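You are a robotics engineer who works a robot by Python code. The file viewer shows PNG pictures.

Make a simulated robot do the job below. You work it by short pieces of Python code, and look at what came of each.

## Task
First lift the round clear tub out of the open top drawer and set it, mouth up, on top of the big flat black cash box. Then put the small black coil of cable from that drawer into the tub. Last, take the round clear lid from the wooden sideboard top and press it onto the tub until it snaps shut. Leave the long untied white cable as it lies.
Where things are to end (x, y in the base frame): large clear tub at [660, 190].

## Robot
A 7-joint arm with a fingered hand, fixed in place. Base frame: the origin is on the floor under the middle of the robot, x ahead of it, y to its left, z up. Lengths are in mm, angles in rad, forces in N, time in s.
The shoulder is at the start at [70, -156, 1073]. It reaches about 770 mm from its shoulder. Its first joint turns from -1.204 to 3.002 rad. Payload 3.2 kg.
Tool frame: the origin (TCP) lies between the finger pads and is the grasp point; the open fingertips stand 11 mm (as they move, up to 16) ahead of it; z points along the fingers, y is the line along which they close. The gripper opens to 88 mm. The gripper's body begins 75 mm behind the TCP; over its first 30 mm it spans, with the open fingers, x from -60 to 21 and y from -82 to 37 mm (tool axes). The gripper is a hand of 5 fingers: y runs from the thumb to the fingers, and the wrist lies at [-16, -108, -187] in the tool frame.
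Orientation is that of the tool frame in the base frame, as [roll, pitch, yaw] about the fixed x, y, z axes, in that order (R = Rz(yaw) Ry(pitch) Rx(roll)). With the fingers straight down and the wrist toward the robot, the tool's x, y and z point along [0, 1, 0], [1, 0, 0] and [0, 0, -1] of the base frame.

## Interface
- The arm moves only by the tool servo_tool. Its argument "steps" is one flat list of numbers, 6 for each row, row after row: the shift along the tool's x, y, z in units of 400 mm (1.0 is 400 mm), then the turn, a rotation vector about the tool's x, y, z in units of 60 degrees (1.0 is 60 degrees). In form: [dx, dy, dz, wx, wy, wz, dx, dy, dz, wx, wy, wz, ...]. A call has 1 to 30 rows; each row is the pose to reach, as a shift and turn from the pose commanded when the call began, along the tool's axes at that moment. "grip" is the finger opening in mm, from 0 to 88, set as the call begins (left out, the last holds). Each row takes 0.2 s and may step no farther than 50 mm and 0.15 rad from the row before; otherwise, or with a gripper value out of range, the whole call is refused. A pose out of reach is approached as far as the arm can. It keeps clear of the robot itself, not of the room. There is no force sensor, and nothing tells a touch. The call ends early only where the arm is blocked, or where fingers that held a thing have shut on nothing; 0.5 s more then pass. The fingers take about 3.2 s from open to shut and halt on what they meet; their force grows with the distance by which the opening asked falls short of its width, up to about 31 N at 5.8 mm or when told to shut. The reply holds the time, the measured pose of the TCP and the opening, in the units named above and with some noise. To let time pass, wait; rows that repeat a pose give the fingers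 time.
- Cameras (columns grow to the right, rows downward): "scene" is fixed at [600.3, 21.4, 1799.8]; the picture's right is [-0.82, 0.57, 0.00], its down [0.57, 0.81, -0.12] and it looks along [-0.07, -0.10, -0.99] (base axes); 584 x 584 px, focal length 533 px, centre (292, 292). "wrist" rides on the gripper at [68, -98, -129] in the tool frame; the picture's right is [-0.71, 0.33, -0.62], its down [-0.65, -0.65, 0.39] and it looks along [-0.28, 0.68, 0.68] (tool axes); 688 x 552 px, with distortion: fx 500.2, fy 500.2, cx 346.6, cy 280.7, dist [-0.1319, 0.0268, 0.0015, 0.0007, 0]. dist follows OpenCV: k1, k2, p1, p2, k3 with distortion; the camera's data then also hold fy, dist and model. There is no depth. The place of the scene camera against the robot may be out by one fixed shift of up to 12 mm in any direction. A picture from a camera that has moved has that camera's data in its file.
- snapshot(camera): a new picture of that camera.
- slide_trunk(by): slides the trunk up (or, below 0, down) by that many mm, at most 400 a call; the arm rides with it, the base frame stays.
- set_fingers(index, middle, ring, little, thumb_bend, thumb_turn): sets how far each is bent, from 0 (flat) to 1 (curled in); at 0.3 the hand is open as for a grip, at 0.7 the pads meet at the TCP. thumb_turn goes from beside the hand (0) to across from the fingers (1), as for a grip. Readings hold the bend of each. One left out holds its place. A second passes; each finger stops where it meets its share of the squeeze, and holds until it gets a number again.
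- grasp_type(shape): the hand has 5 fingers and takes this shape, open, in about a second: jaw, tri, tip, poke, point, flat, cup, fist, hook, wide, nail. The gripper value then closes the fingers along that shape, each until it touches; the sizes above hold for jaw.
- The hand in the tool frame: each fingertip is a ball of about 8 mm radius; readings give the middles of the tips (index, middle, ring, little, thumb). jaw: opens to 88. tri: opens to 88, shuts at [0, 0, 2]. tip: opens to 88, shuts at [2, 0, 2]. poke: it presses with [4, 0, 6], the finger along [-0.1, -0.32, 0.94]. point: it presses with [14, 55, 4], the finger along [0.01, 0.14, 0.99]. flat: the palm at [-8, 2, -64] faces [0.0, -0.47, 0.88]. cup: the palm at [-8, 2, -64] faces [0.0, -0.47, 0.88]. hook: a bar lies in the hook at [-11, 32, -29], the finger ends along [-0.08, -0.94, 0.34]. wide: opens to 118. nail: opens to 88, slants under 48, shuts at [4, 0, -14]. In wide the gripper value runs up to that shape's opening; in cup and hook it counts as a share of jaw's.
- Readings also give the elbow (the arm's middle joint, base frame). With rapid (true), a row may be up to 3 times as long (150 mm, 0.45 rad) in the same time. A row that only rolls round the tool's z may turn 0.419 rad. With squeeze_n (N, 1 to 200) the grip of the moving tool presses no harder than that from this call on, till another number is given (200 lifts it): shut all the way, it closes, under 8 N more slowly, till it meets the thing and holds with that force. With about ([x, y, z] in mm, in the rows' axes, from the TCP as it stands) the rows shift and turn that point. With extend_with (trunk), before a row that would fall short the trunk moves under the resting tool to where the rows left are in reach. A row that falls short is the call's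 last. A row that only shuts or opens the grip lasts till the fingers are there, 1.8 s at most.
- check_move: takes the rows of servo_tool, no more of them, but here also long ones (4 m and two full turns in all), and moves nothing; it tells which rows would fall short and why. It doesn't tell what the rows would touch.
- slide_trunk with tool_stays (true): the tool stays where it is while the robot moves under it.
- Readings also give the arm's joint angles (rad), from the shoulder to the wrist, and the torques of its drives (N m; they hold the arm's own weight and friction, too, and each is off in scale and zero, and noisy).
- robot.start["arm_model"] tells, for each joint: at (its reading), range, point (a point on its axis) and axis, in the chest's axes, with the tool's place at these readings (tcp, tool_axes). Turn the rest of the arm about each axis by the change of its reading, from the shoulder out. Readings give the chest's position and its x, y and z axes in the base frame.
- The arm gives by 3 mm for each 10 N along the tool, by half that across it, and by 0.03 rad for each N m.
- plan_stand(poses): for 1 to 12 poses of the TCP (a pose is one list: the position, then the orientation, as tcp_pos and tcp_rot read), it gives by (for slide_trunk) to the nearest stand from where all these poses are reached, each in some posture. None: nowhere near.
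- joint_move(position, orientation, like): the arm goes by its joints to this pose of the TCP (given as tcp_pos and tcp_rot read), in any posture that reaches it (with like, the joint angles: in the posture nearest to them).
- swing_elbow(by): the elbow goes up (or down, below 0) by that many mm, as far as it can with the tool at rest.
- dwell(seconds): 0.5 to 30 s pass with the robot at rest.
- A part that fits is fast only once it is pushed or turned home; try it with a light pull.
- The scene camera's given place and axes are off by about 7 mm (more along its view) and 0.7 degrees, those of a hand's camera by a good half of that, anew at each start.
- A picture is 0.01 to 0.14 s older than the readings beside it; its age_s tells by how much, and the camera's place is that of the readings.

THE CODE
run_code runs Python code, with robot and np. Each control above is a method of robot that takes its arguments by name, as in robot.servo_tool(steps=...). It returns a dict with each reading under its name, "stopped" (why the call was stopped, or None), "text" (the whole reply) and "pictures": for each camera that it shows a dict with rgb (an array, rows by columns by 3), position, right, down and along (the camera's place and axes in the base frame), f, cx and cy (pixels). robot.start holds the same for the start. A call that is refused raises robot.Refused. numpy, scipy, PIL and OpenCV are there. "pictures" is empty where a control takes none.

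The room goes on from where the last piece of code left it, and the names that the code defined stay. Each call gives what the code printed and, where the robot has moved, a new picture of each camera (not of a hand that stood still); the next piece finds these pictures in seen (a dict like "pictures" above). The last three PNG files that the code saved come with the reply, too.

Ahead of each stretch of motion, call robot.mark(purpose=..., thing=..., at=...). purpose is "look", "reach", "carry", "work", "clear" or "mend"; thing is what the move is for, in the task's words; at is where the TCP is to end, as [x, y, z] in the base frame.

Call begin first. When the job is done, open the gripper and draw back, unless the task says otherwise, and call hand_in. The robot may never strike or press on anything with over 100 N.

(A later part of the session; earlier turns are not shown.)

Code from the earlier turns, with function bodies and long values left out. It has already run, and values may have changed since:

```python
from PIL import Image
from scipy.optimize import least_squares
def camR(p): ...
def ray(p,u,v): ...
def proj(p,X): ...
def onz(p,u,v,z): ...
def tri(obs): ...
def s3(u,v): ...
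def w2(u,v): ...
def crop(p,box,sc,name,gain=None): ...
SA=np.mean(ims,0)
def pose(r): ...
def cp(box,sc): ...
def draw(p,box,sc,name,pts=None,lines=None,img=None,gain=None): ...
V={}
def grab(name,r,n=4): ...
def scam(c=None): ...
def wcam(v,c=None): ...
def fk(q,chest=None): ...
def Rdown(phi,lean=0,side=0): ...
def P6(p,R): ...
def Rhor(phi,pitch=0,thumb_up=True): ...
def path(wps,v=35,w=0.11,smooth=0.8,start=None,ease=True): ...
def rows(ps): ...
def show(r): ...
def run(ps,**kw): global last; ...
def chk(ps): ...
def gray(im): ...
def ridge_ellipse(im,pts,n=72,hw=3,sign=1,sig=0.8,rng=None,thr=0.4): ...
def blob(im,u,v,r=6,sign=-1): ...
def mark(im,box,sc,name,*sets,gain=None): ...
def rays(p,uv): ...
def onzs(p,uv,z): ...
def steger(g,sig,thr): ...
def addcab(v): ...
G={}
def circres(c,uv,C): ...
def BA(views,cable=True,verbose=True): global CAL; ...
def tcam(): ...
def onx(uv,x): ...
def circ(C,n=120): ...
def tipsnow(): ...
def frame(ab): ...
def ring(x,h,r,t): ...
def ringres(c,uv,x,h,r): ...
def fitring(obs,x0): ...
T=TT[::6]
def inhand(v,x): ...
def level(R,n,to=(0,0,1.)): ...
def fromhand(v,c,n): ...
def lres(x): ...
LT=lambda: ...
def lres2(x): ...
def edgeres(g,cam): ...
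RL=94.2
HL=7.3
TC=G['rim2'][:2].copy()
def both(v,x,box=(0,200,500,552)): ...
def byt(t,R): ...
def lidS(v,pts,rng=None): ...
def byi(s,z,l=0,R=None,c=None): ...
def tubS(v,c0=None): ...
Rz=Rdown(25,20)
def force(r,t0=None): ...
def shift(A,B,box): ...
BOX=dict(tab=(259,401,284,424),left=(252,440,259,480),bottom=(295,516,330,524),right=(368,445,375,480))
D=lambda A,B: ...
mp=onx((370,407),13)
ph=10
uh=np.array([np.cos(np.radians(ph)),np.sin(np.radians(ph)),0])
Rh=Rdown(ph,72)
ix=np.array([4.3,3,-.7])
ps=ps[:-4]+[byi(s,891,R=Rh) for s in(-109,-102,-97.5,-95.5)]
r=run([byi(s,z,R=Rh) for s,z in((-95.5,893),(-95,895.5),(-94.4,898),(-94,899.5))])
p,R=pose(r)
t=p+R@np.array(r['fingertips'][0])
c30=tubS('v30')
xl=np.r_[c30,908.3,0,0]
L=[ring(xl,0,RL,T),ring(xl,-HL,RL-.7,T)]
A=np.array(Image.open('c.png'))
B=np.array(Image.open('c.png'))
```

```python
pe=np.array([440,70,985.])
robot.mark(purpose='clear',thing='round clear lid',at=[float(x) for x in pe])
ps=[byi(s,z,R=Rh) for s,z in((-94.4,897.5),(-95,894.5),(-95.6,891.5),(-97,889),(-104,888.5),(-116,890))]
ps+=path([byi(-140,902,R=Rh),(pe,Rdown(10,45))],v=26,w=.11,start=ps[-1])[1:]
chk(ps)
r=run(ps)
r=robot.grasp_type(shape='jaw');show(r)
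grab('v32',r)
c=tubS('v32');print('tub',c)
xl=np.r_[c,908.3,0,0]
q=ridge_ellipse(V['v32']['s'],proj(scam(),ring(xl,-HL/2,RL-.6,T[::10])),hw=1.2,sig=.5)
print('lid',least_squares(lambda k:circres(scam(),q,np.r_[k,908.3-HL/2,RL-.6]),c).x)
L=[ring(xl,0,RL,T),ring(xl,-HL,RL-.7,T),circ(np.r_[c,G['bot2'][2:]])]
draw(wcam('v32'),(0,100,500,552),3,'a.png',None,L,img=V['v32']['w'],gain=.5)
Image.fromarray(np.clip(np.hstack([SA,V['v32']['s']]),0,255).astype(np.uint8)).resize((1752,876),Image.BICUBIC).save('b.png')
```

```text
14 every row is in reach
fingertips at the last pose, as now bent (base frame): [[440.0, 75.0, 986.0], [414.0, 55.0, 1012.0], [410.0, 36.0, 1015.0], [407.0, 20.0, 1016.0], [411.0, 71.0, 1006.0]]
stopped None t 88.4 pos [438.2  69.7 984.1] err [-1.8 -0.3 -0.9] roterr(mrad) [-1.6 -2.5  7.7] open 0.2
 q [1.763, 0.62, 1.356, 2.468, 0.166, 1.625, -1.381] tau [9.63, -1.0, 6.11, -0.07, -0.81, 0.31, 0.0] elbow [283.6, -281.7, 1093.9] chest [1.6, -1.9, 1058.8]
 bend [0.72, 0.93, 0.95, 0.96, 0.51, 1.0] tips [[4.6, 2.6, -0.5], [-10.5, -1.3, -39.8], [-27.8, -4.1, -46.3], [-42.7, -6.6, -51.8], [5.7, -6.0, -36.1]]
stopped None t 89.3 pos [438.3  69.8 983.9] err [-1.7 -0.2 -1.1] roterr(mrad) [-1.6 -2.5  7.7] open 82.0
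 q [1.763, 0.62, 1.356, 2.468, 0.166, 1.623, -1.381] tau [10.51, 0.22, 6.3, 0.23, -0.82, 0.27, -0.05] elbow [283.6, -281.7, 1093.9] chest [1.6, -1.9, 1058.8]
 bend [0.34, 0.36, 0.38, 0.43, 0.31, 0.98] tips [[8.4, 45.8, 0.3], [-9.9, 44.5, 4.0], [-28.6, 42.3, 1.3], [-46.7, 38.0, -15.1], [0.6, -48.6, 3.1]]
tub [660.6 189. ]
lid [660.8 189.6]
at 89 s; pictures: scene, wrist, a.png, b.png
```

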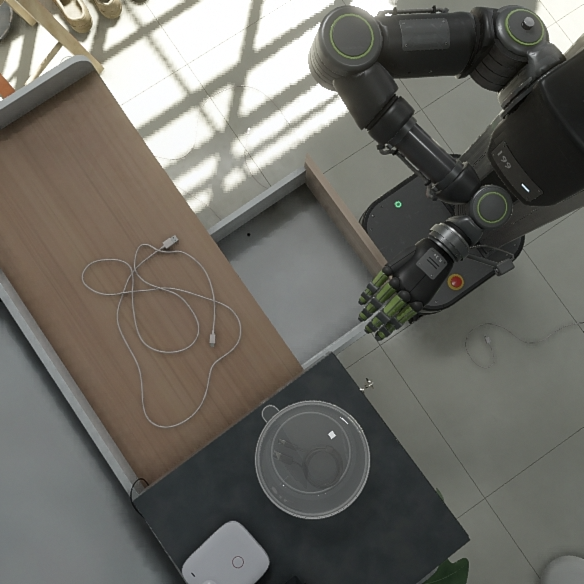

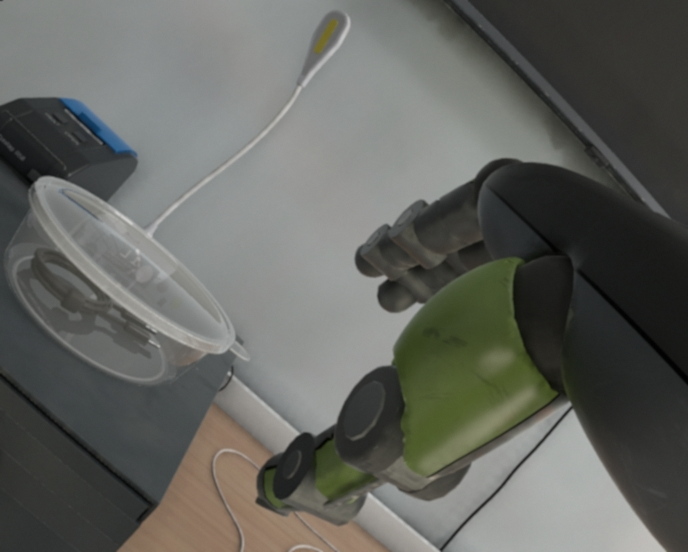

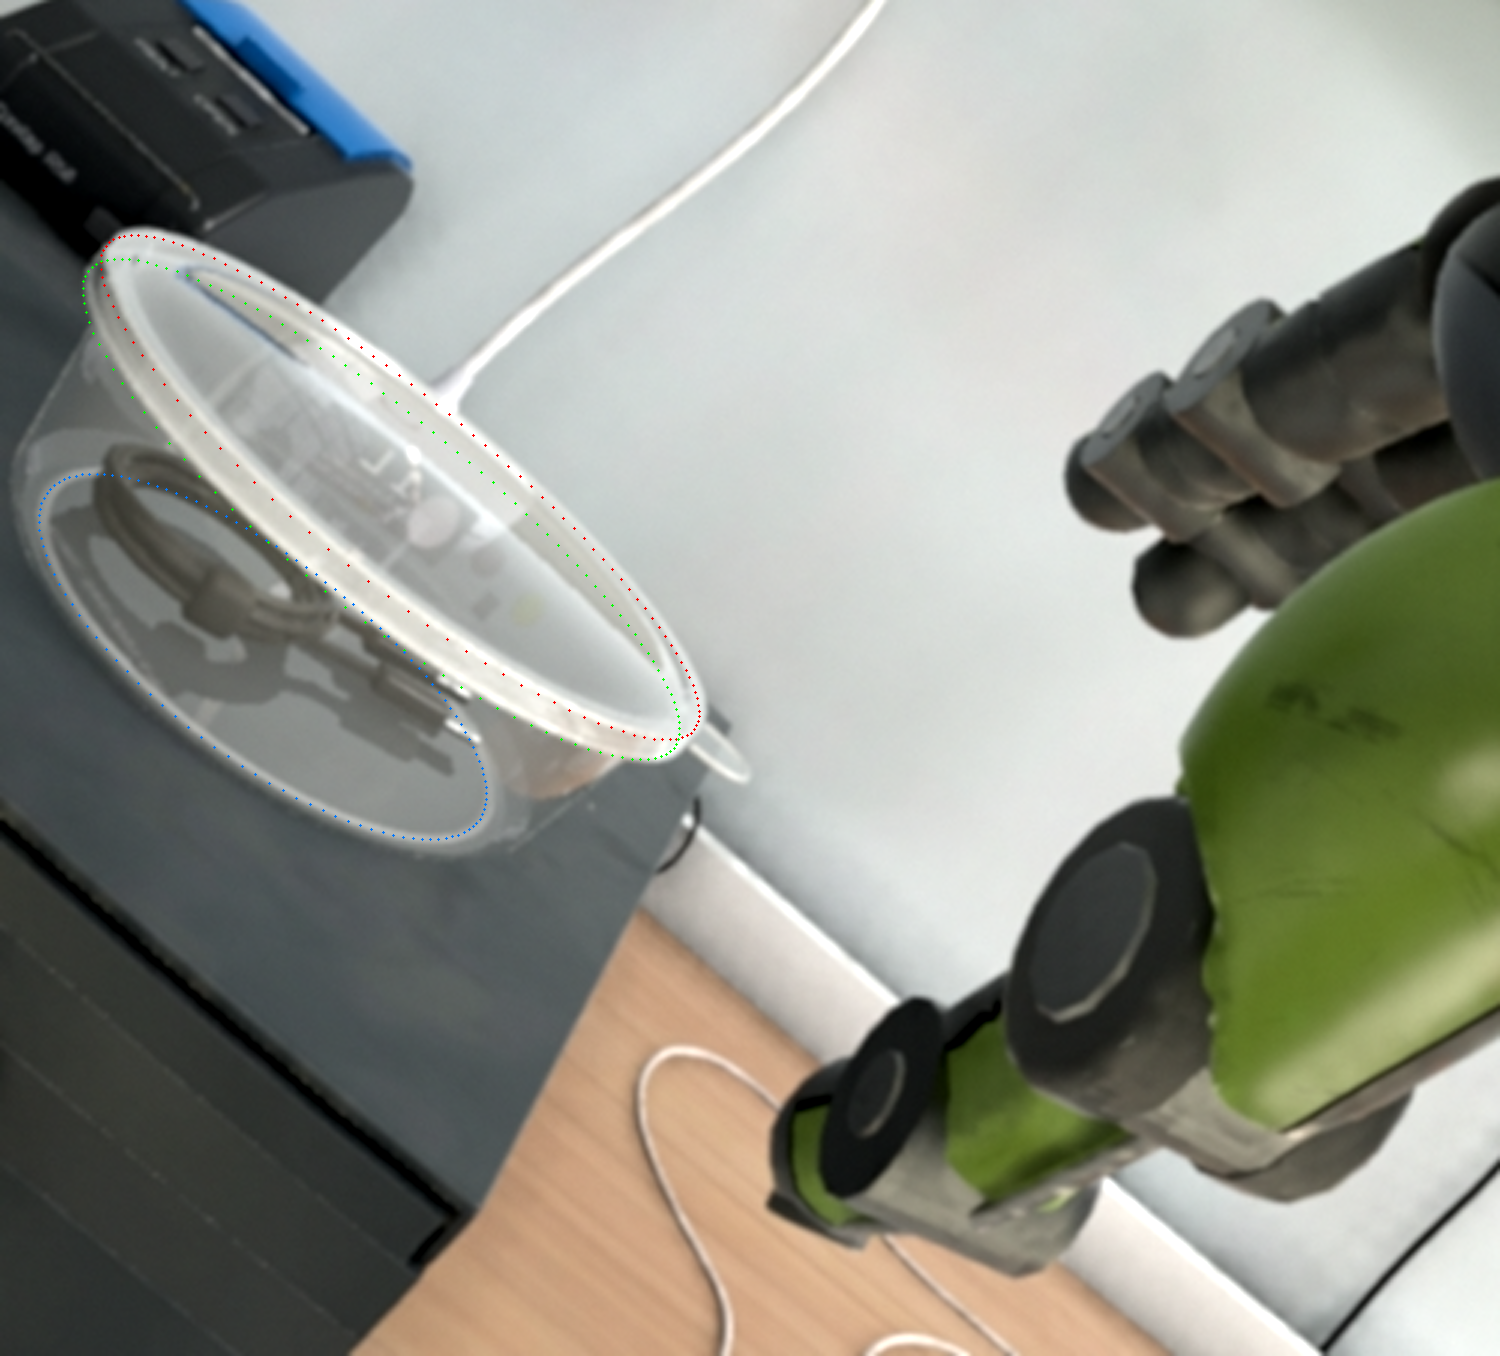

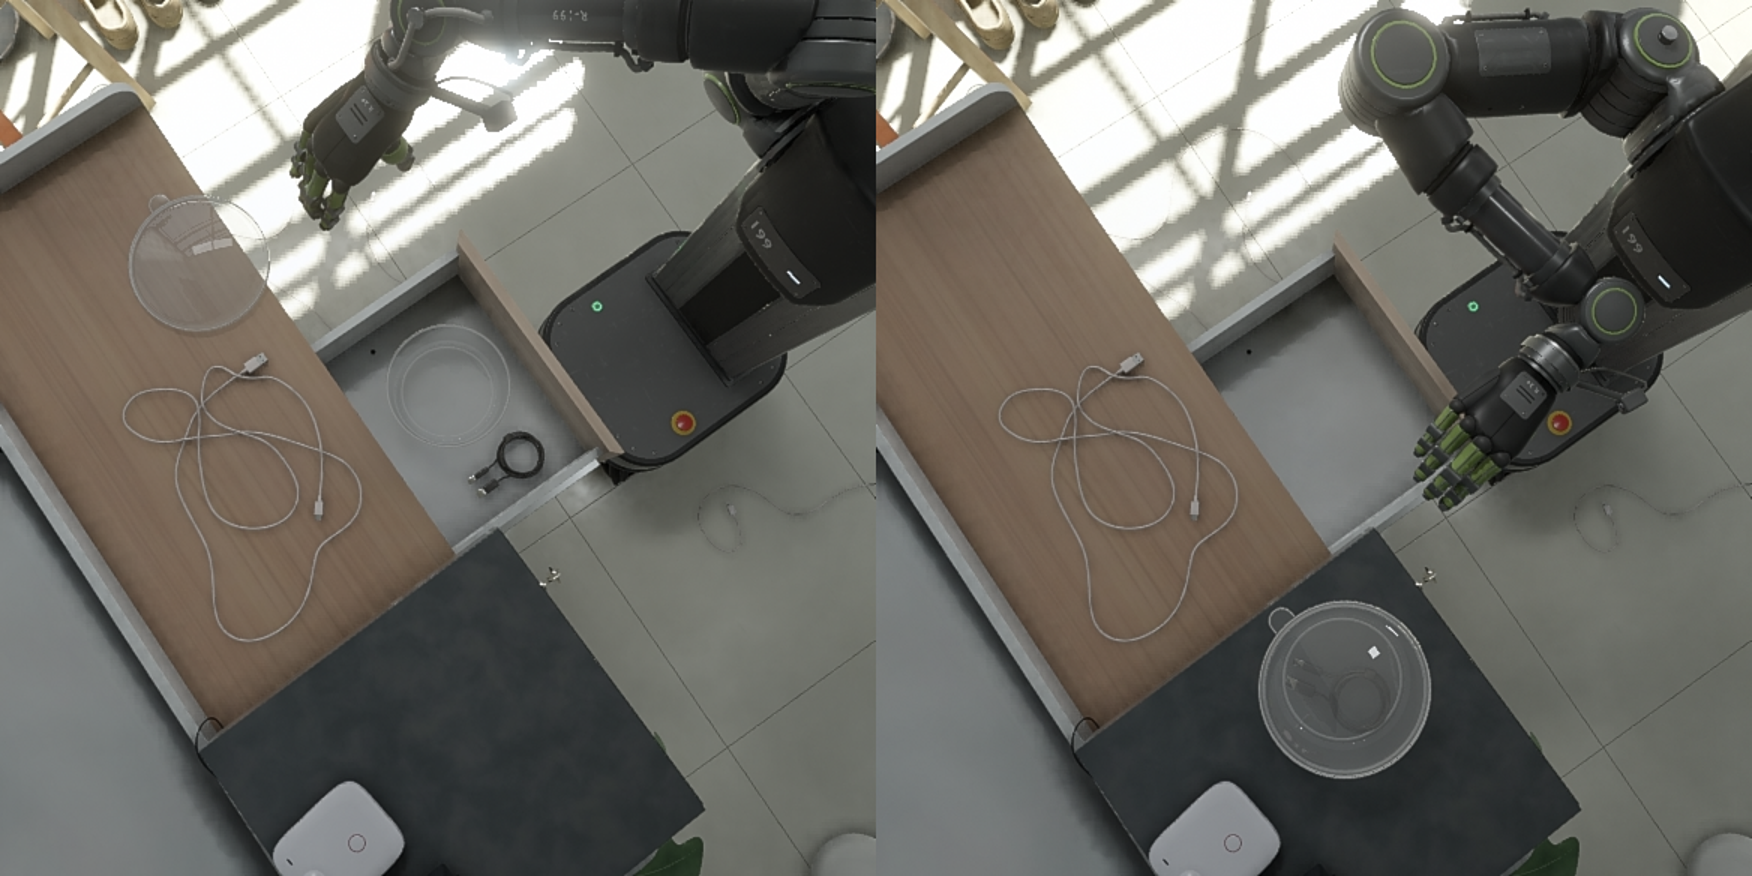

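Request:
hand_in()

```text
Handed in.
```

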